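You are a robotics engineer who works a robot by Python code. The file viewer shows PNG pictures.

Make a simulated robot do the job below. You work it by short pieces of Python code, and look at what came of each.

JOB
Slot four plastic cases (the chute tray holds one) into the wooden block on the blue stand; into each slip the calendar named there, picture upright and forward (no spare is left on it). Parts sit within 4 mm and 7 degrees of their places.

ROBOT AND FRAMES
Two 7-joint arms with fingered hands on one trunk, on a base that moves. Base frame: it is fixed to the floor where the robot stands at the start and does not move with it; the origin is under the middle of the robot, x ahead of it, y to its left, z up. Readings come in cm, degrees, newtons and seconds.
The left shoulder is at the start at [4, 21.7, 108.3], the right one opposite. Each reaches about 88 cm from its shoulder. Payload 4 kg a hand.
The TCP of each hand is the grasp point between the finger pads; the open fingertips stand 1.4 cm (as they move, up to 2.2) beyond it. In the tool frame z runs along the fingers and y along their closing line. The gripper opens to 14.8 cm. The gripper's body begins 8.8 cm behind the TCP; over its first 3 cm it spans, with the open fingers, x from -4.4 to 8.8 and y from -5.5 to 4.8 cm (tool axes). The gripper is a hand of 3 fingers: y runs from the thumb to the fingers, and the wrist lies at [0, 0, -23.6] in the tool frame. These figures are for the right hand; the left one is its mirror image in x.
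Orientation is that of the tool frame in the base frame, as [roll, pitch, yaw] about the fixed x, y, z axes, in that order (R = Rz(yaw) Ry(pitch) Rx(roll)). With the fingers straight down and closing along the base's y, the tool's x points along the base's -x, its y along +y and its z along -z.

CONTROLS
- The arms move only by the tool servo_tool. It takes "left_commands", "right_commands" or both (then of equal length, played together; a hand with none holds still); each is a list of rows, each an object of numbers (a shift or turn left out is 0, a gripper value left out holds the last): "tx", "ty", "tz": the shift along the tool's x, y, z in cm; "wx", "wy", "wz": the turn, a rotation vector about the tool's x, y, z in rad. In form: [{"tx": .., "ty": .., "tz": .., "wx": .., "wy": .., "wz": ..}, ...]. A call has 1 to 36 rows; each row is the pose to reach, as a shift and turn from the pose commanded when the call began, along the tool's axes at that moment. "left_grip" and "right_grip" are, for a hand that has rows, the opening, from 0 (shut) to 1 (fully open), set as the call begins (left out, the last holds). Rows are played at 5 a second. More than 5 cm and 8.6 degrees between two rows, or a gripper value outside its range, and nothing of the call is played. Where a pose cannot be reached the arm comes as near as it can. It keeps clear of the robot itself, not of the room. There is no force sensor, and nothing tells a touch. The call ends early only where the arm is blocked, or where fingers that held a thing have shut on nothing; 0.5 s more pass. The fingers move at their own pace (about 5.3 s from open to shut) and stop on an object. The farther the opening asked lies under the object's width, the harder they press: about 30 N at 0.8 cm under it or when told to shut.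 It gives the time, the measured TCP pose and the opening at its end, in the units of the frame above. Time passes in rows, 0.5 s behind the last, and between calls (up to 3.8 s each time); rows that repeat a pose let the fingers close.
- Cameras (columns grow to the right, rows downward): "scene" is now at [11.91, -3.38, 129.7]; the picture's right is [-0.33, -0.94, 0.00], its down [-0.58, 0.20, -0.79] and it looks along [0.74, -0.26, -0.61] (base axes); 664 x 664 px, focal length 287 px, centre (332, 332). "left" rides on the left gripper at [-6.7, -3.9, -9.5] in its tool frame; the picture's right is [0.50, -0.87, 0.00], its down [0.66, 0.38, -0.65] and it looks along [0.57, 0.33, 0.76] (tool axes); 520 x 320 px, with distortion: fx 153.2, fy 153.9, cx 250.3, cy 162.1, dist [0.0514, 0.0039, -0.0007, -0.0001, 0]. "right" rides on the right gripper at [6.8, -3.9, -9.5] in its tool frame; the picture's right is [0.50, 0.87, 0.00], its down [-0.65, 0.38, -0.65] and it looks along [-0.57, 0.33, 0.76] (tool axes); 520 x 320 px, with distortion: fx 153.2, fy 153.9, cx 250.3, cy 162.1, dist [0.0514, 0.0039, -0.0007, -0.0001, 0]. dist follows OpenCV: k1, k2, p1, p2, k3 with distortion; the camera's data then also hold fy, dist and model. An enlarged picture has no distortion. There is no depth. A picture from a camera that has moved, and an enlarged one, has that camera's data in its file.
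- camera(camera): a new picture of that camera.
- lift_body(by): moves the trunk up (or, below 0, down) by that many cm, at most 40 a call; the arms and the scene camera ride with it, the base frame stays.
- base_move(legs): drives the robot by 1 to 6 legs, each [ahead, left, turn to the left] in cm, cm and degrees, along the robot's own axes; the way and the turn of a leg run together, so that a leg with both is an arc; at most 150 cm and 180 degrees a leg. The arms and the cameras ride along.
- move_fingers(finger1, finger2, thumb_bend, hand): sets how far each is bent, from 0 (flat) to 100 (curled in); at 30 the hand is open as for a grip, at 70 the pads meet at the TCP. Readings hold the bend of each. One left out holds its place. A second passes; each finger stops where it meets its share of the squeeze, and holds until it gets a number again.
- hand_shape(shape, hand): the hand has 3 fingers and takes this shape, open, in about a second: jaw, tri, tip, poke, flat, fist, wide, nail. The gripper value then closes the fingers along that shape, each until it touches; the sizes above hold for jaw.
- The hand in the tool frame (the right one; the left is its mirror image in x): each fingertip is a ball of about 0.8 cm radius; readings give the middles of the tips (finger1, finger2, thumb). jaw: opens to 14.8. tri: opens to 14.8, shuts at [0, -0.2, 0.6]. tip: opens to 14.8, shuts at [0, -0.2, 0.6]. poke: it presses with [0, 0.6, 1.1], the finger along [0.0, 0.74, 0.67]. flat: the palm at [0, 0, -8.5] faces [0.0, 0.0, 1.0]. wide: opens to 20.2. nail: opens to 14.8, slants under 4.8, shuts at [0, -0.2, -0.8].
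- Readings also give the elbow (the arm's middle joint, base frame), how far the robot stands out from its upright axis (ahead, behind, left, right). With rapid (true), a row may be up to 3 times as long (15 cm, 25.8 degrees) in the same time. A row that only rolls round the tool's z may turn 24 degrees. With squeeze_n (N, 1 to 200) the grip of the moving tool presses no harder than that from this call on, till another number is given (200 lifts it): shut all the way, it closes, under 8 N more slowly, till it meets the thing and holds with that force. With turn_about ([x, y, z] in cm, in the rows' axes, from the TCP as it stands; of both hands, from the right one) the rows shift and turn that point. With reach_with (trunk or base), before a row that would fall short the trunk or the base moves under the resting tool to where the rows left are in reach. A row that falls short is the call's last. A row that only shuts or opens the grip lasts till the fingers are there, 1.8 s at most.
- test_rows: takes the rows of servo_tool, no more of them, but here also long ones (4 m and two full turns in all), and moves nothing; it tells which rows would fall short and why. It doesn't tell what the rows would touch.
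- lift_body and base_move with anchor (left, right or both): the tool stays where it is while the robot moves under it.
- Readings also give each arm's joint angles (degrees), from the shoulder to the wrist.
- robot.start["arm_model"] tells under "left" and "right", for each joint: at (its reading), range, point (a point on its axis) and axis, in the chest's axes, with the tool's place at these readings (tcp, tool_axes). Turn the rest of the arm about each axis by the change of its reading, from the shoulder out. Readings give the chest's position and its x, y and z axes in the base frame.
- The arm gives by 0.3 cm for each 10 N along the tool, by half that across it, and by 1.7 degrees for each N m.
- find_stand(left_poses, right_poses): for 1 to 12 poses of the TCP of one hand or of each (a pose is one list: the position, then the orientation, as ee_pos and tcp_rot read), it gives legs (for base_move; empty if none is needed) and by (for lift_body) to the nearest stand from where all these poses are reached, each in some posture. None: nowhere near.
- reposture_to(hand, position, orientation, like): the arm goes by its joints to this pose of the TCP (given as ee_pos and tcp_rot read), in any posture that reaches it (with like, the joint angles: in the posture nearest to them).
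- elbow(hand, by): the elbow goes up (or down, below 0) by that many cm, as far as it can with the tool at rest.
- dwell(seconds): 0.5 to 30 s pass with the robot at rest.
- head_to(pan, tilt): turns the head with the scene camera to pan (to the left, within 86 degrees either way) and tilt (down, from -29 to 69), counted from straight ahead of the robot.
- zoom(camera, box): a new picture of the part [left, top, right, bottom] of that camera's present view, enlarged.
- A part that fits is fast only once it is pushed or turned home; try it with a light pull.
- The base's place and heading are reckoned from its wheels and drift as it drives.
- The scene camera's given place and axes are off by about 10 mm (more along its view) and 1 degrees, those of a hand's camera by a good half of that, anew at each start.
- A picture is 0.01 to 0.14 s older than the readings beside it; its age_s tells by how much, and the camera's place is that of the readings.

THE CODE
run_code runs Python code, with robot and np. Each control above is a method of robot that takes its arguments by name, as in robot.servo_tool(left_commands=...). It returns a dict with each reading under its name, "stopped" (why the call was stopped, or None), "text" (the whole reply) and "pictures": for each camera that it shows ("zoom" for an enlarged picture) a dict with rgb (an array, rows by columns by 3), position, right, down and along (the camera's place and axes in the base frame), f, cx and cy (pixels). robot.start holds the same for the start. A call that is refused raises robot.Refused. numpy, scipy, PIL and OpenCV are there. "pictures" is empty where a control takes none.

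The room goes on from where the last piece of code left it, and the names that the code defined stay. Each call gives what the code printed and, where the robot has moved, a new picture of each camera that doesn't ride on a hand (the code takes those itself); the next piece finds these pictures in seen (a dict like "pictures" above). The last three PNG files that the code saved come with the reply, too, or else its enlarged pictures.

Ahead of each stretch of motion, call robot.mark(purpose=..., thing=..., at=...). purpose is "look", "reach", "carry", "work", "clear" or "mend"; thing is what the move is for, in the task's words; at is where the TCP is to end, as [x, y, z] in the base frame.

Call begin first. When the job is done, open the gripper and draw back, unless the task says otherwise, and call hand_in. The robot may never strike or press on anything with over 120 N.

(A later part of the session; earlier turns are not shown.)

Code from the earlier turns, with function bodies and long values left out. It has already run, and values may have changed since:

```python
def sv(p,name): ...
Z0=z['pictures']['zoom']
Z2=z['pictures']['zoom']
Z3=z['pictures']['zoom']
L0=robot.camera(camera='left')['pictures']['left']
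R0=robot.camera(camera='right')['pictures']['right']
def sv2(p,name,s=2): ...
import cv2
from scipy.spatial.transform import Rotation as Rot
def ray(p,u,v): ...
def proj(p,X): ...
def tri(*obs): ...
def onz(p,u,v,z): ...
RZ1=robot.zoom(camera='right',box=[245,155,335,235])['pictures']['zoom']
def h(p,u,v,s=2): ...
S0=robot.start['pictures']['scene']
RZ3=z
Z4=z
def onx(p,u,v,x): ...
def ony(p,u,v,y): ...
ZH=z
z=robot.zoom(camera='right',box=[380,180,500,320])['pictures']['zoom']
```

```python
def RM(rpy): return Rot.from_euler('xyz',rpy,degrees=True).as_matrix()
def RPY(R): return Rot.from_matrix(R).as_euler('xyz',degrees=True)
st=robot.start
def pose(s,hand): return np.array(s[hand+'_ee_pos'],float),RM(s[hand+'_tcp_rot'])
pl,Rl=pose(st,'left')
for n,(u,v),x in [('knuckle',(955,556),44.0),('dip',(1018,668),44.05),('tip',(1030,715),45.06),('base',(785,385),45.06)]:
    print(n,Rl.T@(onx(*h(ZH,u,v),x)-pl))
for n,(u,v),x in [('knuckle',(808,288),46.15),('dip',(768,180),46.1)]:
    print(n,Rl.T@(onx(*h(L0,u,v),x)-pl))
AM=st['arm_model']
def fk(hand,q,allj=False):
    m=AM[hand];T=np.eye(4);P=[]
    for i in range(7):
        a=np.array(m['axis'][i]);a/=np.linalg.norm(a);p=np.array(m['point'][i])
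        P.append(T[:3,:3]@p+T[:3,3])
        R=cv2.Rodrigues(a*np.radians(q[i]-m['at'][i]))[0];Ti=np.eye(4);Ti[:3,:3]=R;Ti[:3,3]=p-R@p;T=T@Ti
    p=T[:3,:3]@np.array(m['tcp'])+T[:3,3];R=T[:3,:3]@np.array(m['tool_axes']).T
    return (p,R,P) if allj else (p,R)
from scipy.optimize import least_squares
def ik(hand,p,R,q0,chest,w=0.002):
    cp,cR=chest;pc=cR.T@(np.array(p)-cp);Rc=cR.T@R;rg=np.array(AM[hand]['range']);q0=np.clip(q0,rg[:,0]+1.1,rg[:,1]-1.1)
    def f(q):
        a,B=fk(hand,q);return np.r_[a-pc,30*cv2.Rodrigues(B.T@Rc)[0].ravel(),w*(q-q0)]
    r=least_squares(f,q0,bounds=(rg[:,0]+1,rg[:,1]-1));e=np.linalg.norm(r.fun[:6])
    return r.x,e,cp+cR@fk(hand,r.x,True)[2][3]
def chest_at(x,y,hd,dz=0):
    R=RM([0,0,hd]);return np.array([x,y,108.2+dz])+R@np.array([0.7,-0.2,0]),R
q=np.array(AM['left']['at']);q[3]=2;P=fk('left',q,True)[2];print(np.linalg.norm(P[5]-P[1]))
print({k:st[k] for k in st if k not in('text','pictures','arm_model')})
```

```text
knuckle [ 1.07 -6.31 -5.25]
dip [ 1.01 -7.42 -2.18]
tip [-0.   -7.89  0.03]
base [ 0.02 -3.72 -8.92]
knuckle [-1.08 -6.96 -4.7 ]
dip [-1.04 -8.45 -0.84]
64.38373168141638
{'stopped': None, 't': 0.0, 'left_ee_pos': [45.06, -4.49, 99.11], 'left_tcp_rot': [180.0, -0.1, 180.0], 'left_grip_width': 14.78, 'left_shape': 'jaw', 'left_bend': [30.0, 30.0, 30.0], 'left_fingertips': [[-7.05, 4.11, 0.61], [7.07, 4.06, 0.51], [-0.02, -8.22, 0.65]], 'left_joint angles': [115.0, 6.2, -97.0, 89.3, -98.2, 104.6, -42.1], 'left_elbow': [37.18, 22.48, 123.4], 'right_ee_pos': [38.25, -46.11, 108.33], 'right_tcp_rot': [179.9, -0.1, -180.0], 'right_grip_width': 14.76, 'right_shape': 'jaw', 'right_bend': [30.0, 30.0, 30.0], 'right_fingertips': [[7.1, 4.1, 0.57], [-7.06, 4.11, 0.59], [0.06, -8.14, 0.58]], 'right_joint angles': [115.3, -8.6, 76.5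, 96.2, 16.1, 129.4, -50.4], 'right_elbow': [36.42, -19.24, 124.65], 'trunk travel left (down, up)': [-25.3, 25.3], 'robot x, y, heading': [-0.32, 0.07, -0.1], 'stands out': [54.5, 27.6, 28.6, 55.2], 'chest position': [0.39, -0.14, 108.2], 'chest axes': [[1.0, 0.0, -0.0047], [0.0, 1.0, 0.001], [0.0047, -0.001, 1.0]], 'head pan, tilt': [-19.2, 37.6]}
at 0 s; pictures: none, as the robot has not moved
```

```python
for z in (0,10,20,30): print(z,[onz(*h(L0,u,v),z)[:2] for u,v in [(473,235),(505,172),(560,150),(620,170),(652,225)]])
def down(yaw): return RM([180,0,180+yaw])   # yaw 0: tool y along +y
def tiltx(R,a): return RM([a,0,0])@R
targets=[('rack1',[70.5,-14,83],down(-9)),('rack3',[72,-5.5,83],down(-9)),('rack up',[72,-5.5,98],down(-9)),
 ('mid',[72,-20,98],down(-55)),('slot1',[71.5,-31,85],down(-103.5)),('slot4',[83.5,-33.5,90],down(-103.5)),('mid',[85,-5,103],down(-55)),('chute',[97,17.5,88],tiltx(down(0),25))]
for stand in [(24,-18,-35,0),(24,-18,-35,8),(24,-15,-30,8),(23,-18,-40,8)]:
    ch=chest_at(*stand);q=np.array(AM['left']['at']);print(stand,'shoulder',ch[0]+ch[1]@[3.5,21.77,0])
    for n,p,R in targets:
        q,e,el=ik('left',p,R,q,ch);print('  ',n,q.round(0),round(e,2),el.round(0))
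print(robot.find_stand(left_poses=[list(map(float,p))+list(map(float,RPY(R))) for n,p,R in targets])['text'])
```

```text
0 [array([13.6 , 25.97]), array([26.2 ,  5.12]), array([ 22.94, -12.66]), array([  7.89, -27.08]), array([-15.99, -32.03])]
10 [array([17.12, 22.82]), array([28.56,  3.89]), array([ 25.6 , -12.26]), array([ 11.93, -25.35]), array([ -9.75, -29.85])]
20 [array([20.64, 19.67]), array([30.91,  2.65]), array([ 28.26, -11.86]), array([ 15.97, -23.62]), array([ -3.51, -27.66])]
30 [array([24.15, 16.51]), array([33.27,  1.42]), array([ 30.92, -11.45]), array([ 20.02, -21.89]), array([  2.73, -25.48])]
(24, -18, -35, 0) shoulder [ 39.81  -2.74 108.2 ]
   rack1 [ 104.   65. -111.  132. -120.   96.  -27.] 0.0 [ 73.  13. 112.]
   rack3 [ 106.   81. -112.  133. -124.  101.  -45.] 0.0 [ 67.  22. 110.]
   rack up [ 128.   78. -105.  127. -117.  130.  -60.] 0.0 [ 67.  21. 114.]
   mid [ 117.   54. -100.  118. -108.  115.  -84.] 0.0 [ 73.   8. 119.]
   slot1 [ 101.   37. -105.  110. -113.   95. -116.] 0.0 [ 76.  -4. 113.]
   slot4 [ 105.   32. -107.   79. -107.  101. -146.] 0.0 [ 75.  -7. 116.]
   mid [ 136.   67. -119.   94. -119.  130. -132.] 0.0 [ 69.  17. 119.]
   chute [ 114.   70. -126.   63. -136.  113. -101.] 0.0 [ 71.  16. 113.]
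(24, -18, -35, 8) shoulder [ 39.81  -2.74 116.2 ]
   rack1 [  92.   63. -114.  129. -129.   86.  -22.] 0.0 [ 73.  12. 116.]
   rack3 [  94.   79. -117.  130. -129.   86.  -36.] 0.0 [ 68.  21. 116.]
   rack up [ 115.   81. -106.  132. -120.  116.  -52.] 0.0 [ 67.  22. 119.]
   mid [ 108.   55. -103.  123. -113.  104.  -77.] 0.0 [ 74.   8. 123.]
   slot1 [  93.   36. -109.  108. -118.   86. -112.] 0.0 [ 76.  -5. 117.]
   slot4 [  97.   32. -109.   80. -108.   92. -140.] 0.0 [ 76.  -7. 119.]
   mid [ 120.   72. -110.  100. -121.  120. -124.] 0.0 [ 69.  18. 122.]
   chute [  97.   70. -118.   61. -132.  102.  -93.] 0.0 [ 71.  16. 117.]
(24, -15, -30, 8) shoulder [ 38.42   1.58 116.2 ]
   rack1 [  91.   51. -112.  123. -126.   86.  -21.] 0.0 [ 73.  12. 116.]
   rack3 [  93.   66. -115.  125. -127.   85.  -32.] 0.0 [ 70.  21. 116.]
   rack up [ 114.   68. -108.  128. -114.  106.  -45.] 0.0 [ 68.  22. 122.]
   mid [ 109.   43. -106.  115. -109.   99.  -76.] 0.0 [ 74.   8. 125.]
   slot1 [  94.   24. -112.   98. -112.   83. -114.] 0.0 [ 74.  -5. 118.]
   slot4 [  97.   19. -111.   67. -103.   91. -145.] 0.0 [ 74.  -8. 120.]
   mid [ 119.   60. -114.   95. -111.  111. -118.] 0.0 [ 70.  18. 125.]
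   chute [  98.   58. -122.   58. -125.  100.  -90.] 0.0 [ 72.  17. 118.]
(23, -18, -40, 8) shoulder [ 40.08  -4.18 116.2 ]
   rack1 [  93.   71. -116.  130. -129.   86.  -23.] 0.0 [ 73.  12. 116.]
   rack3 [  94.   87. -116.  130. -130.   87.  -39.] 0.0 [ 67.  21. 115.]
   rack up [ 111.   89.  -99.  133. -124.  122.  -57.] 0.0 [ 66.  21. 117.]
   mid [ 105.   63.  -98.  125. -117.  110.  -80.] 0.0 [ 74.   8. 121.]
   slot1 [  90.   44. -105.  111. -122.   90. -113.] 0.0 [ 77.  -4. 116.]
   slot4 [  95.   40. -105.   83. -113.   95. -140.] 0.0 [ 77.  -7. 118.]
   mid [ 117.   80. -103.  101. -129.  129. -130.] 0.0 [ 70.  17. 120.]
   chute [  93.   77. -110.   61. -137.  104.  -96.] 0.0 [ 71.  15. 116.]
legs: [[22.5, -7.5, 0.0], [0.0, 0.0, -60.0]]
by: 0.0
at 0 s; pictures: scene
```

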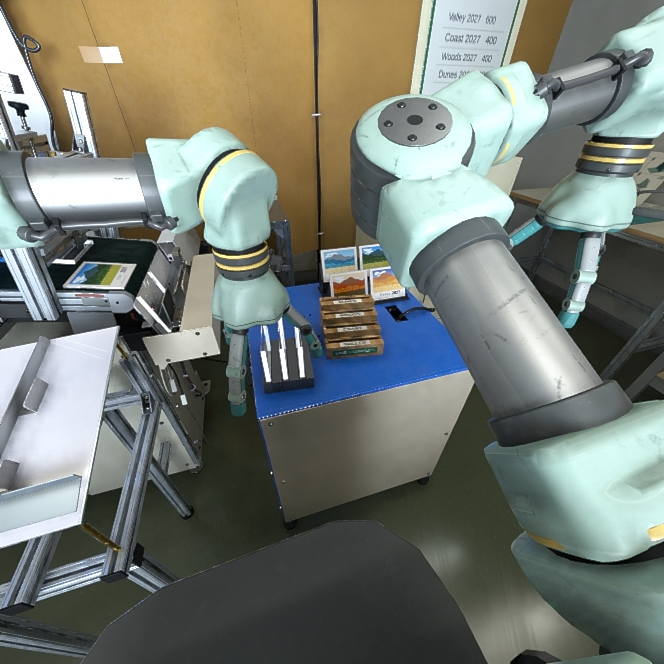

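```python
import pickle
S={k:v for k,v in st.items() if k not in('pictures','arm_model')}
def upd(r):
    global S
    S=dict(S);S.update({k:v for k,v in r.items() if k!='pictures'})
    if r.get('stopped'): print('STOPPED',r['stopped'])
    return r
def show(hand='left'):
    print({k:S[k] for k in S if k.startswith(hand) or k in('t','robot x, y, heading','chest position')})
robot.mark(purpose='reach',thing='plastic cases in the rack',at=[61,-41,99])
r=upd(robot.base_move(legs=[[27.7,-8.3,-30]]));print(r['text'])
r=upd(robot.head_to(pan=24,tilt=48));print(r['text'])
S1=r['pictures']['scene'];print({k:v for k,v in S1.items() if k!='rgb'})
```

```text
t: 2.8
left_ee_pos: [62.65, -41.44, 99.05]
left_tcp_rot: [179.9, -0.2, 150.6]
left_grip_width: 14.78
left_shape: jaw
left_bend: [30.0, 30.0, 30.0]
left_fingertips: [[-7.05, 4.11, 0.61], [7.07, 4.06, 0.51], [-0.02, -8.22, 0.65]]
left_joint angles: [114.9, 6.1, -97.1, 89.1, -98.2, 104.7, -42.2]
left_elbow: [69.23, -14.13, 123.58]
right_ee_pos: [36.4, -74.34, 108.23]
right_tcp_rot: [179.8, -0.2, 150.6]
right_grip_width: 14.76
right_shape: jaw
right_bend: [30.0, 30.0, 30.0]
right_fingertips: [[7.1, 4.1, 0.57], [-7.06, 4.11, 0.59], [0.06, -8.14, 0.58]]
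right_joint angles: [115.3, -8.6, 76.6, 96.0, 16.1, 129.5, -50.3]
right_elbow: [48.01, -49.76, 124.64]
trunk travel left (down, up): [-25.3, 25.3]
robot x, y, heading: [25.74, -15.36, -29.4]
stands out: [54.6, 27.6, 28.5, 55.2]
chest position: [26.11, -15.78, 108.21]
chest axes: [[0.8709, -0.4915, -0.0054], [0.4915, 0.8709, 0.0015], [0.004, -0.0039, 1.0]]
head pan, tilt: [-19.2, 37.6]
t: 4.3
left_ee_pos: [62.62, -41.39, 99.08]
left_tcp_rot: [179.9, -0.1, 150.6]
left_grip_width: 14.78
left_shape: jaw
left_bend: [30.0, 30.0, 30.0]
left_fingertips: [[-7.05, 4.11, 0.61], [7.07, 4.06, 0.51], [-0.02, -8.22, 0.65]]
left_joint angles: [115.0, 6.1, -97.0, 89.2, -98.2, 104.7, -42.2]
left_elbow: [68.99, -14.04, 123.39]
right_ee_pos: [36.38, -74.16, 108.27]
right_tcp_rot: [179.8, -0.1, 150.6]
right_grip_width: 14.76
right_shape: jaw
right_bend: [30.0, 30.0, 30.0]
right_fingertips: [[7.1, 4.1, 0.57], [-7.06, 4.11, 0.59], [0.06, -8.14, 0.58]]
right_joint angles: [115.3, -8.6, 76.6, 96.1, 16.1, 129.5, -50.3]
right_elbow: [48.01, -49.76, 124.64]
trunk travel left (down, up): [-25.3, 25.3]
robot x, y, heading: [25.74, -15.36, -29.4]
stands out: [54.5, 27.6, 28.6, 55.1]
chest position: [26.06, -15.79, 108.13]
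chest axes: [[0.871, -0.4913, -0.0047], [0.4913, 0.871, 0.001], [0.0036, -0.0031, 1.0]]
head pan, tilt: [23.9, 48.0]
Traceback (most recent call last):
  File "code10", line 14, in <module>
    S1=r['pictures']['scene'];print({k:v for k,v in S1.items() if k!='rgb'})
       ~~~~~~~~~~~~~^^^^^^^^^
KeyError: 'scene'
at 4 s; pictures: scene
```

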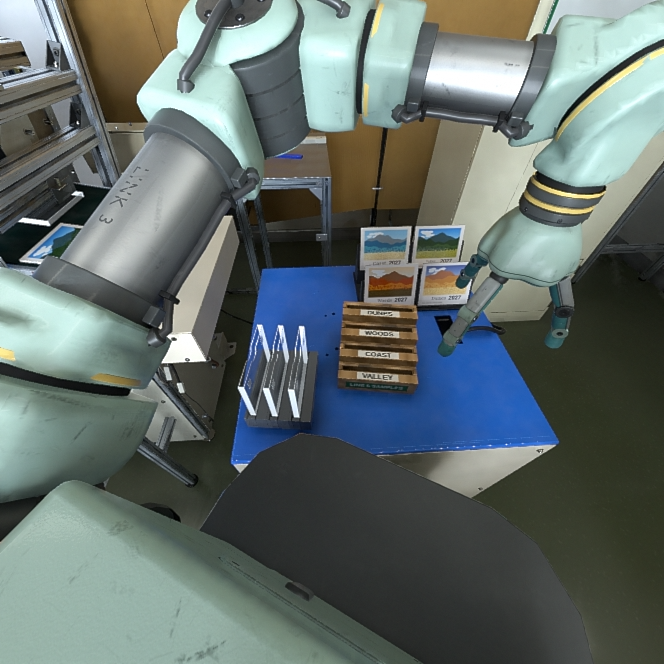

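```python
PICS={}
def zoom(cam,box,name=None):
    p=robot.zoom(camera=cam,box=[float(b) for b in box])['pictures']['zoom'];p=dict(p);p['cam']=cam;p['S']=dict(S)
    if name: PICS[name]=p
    return p
def pic(cam,name=None):
    p=dict(robot.camera(camera=cam)['pictures'][cam]);p['cam']=cam;p['S']=dict(S)
    if name: PICS[name]=p
    return p
S1=seen['scene'];print({k:v for k,v in S1.items() if k!='rgb'})
sv2(zoom('scene',[324,292,434,402],'s1blk'),'a.png')
sv2(zoom('scene',[224,320,334,430],'s1rack'),'b.png')
sv2(zoom('scene',[355,212,475,332],'s1cal'),'c.png')
```

```text
{'position': array([ 36.66, -17.57, 128.01]), 'right': array([-0.1, -1. , -0. ]), 'down': array([-0.74,  0.07, -0.67]), 'along': array([ 0.66, -0.06, -0.75]), 'f': 287.3, 'cx': 332.0, 'cy': 332.0, 'age_s': 0.024}
at 4 s; pictures: a.png, b.png, c.png
```

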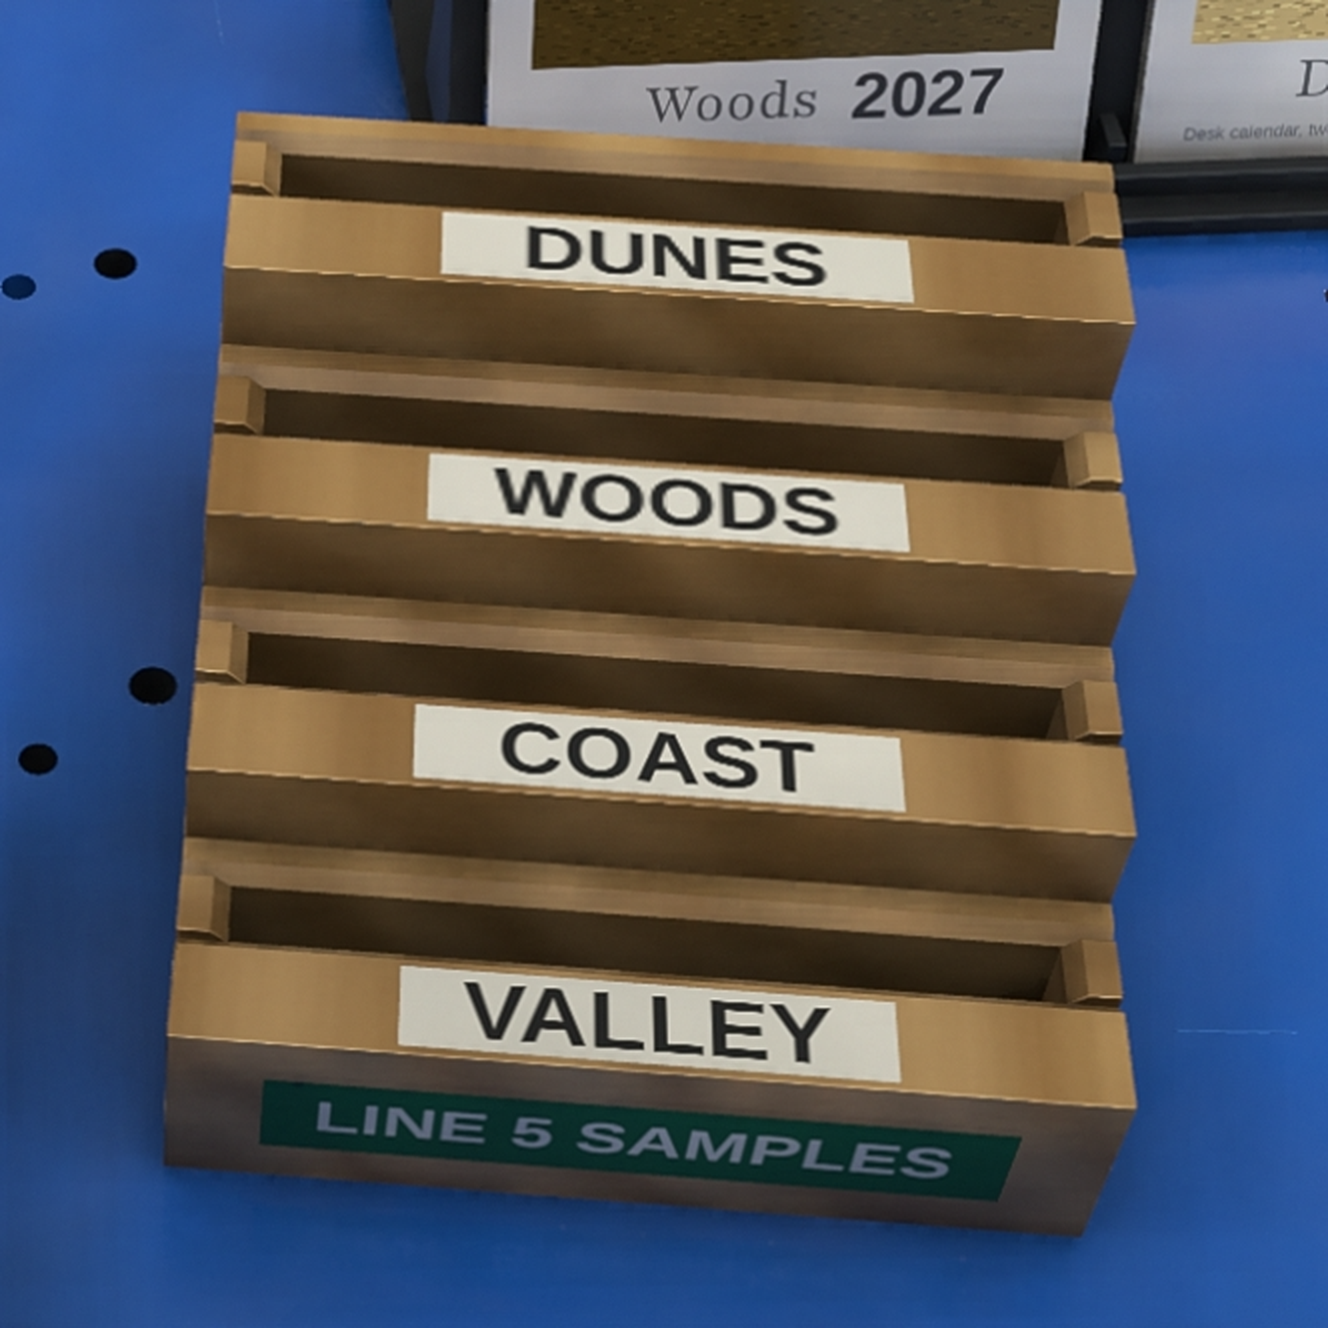

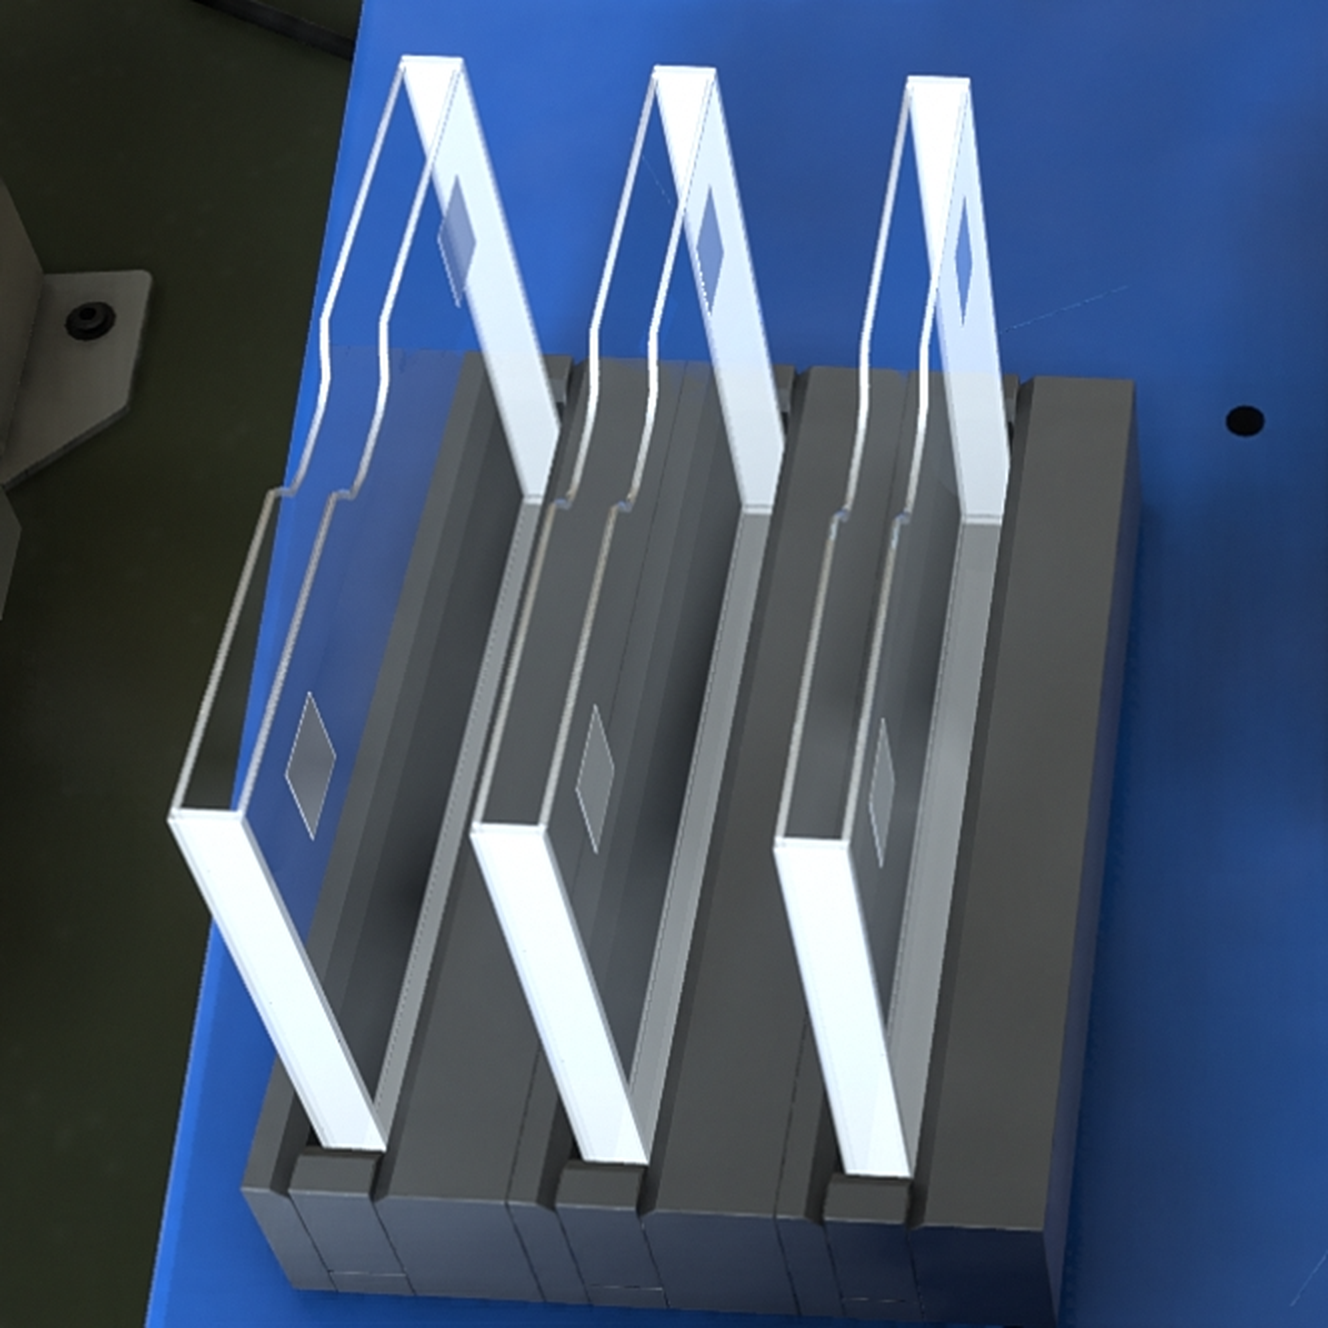

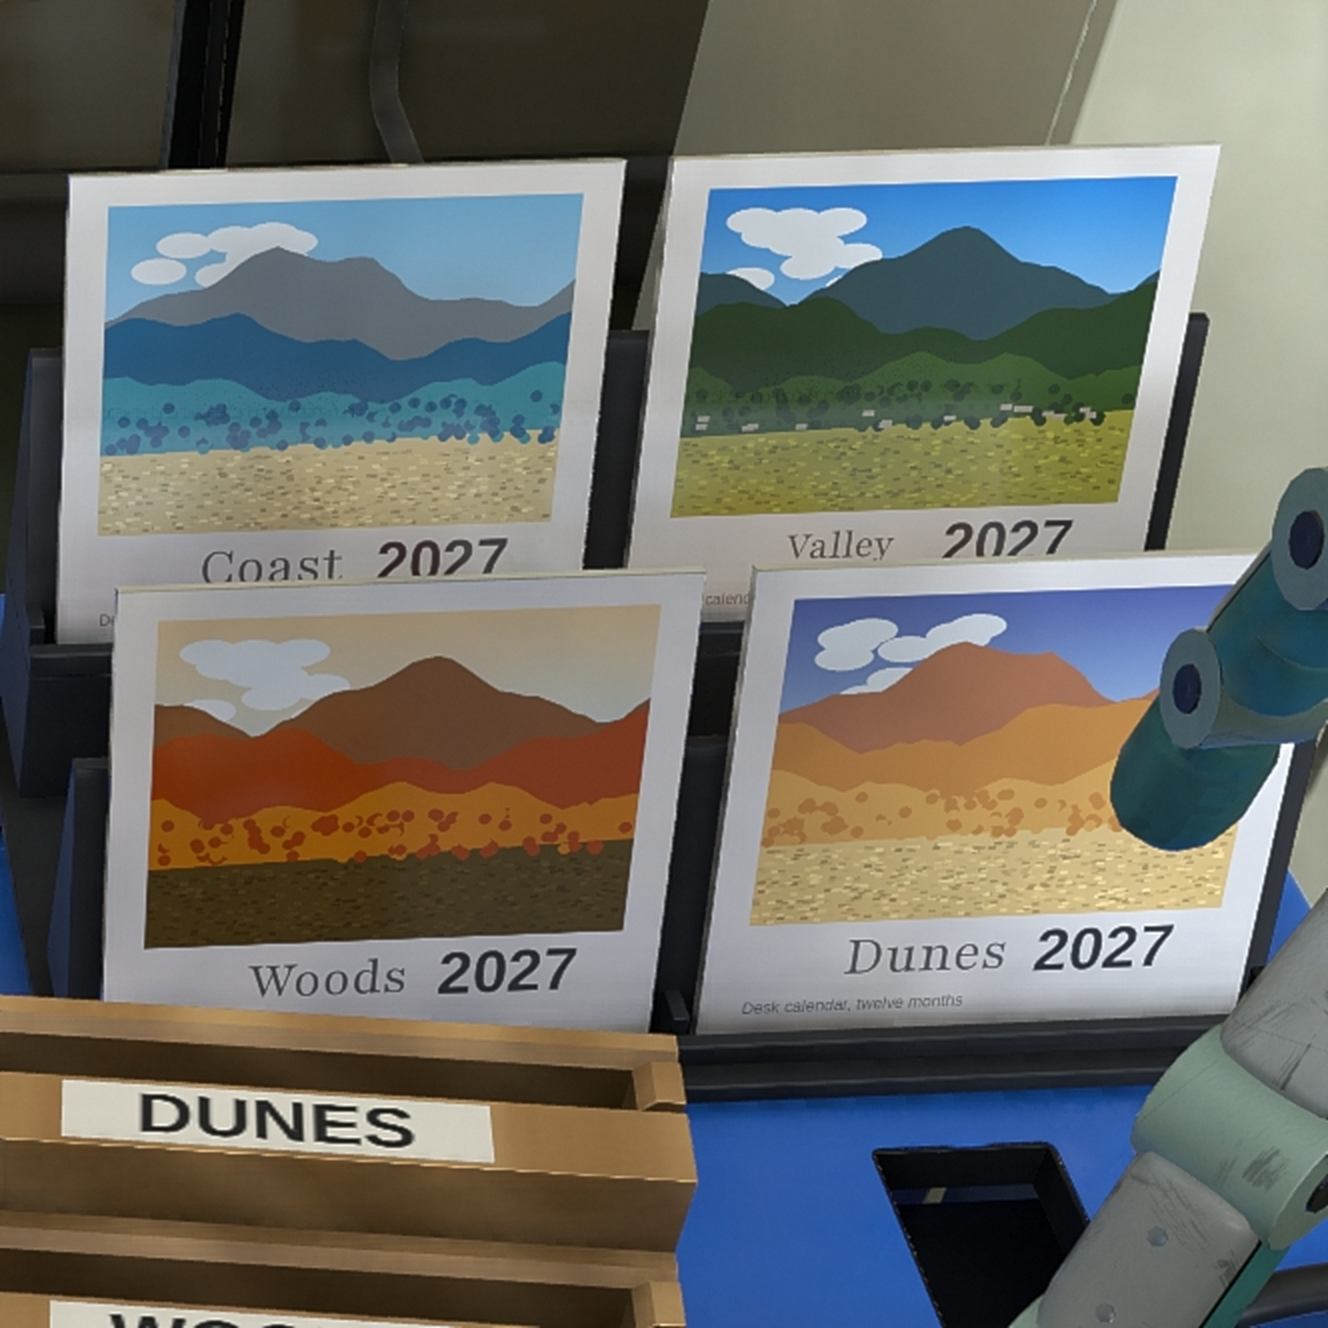

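```python
L1=pic('left','l1');R1=pic('right','r1');sv2(L1,'a.png');sv2(R1,'b.png')
def zoomat(cam,full,X,name=None,pad=6,minw=None):
    uv=proj(full,X);H,W=full['rgb'].shape[:2]
    b=[max(0,uv[:,0].min()-pad),max(0,uv[:,1].min()-pad),min(W,uv[:,0].max()+pad),min(H,uv[:,1].max()+pad)]
    return zoom(cam,b,name)
BLKBOX=np.array([[70.4,-22.3,71.6],[66.8,-38.4,72],[70.6,-22.3,77],[66.7,-38.5,77],[86.9,-25.4,82.4],[83,-41.5,82.6],[83,-41.5,72]])
sv2(zoomat('right',R1,BLKBOX,'r1blk'),'c.png')
```

```text
at 4 s; pictures: a.png, b.png, c.png
```

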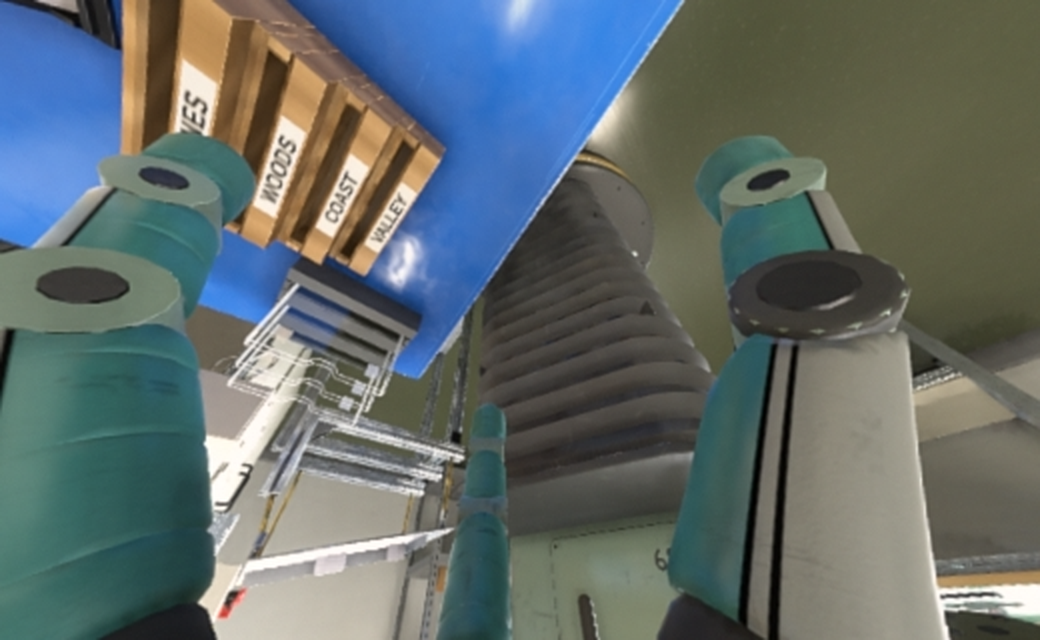

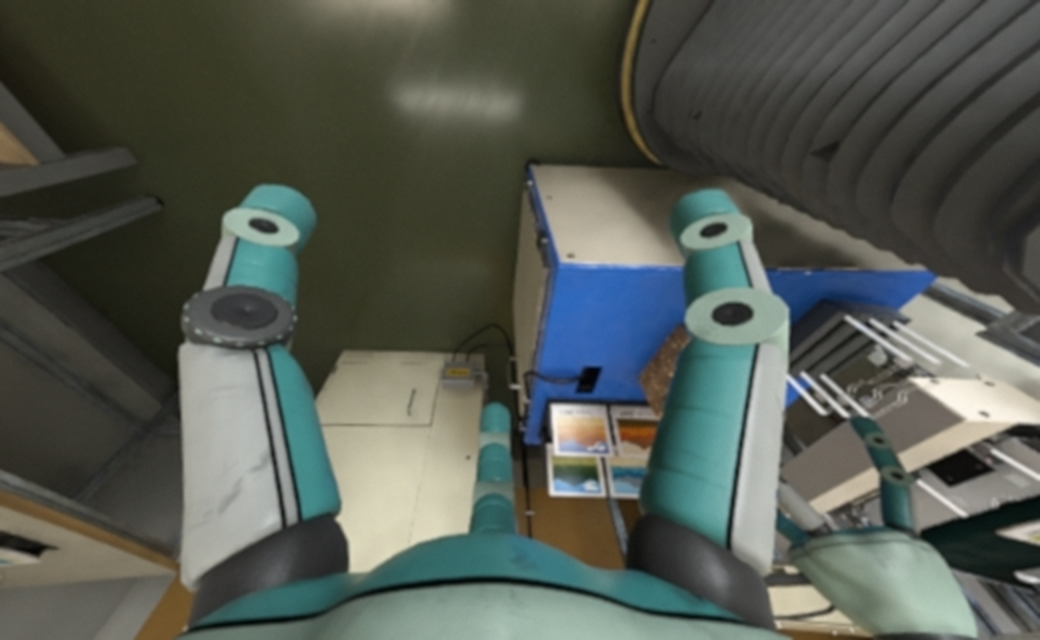

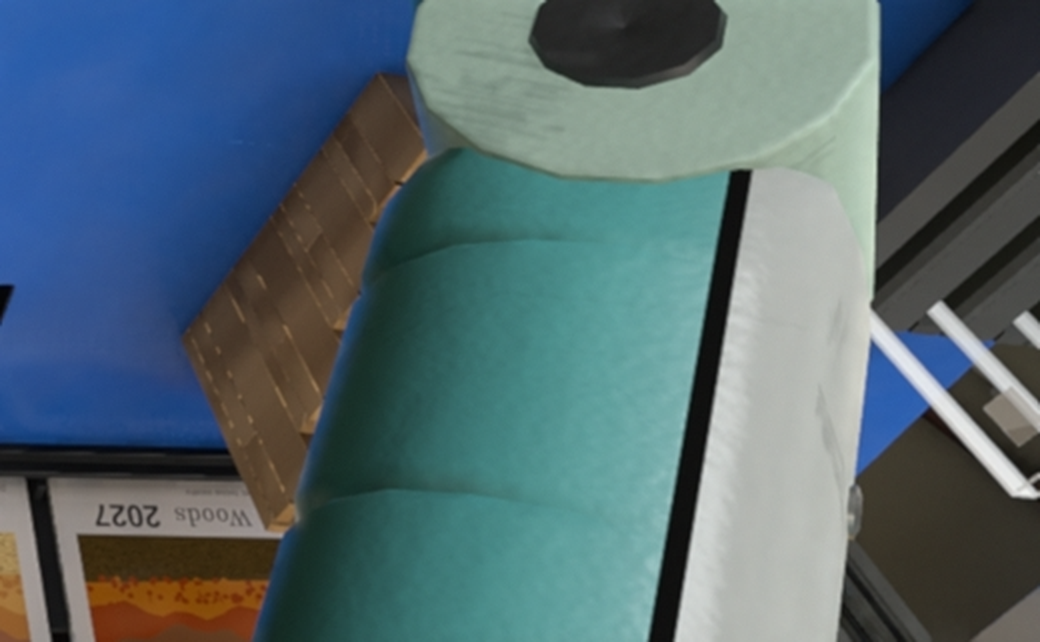

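```python
sv2(zoom('left',[90,15,230,140],'l1blk'),'a.png',3)
sv2(zoom('left',[105,125,215,218],'l1rack'),'b.png',3)
sv2(zoom('right',[392,146,490,214],'r1rack'),'c.png',3)
```

```text
at 4 s; pictures: a.png, b.png, c.png
```

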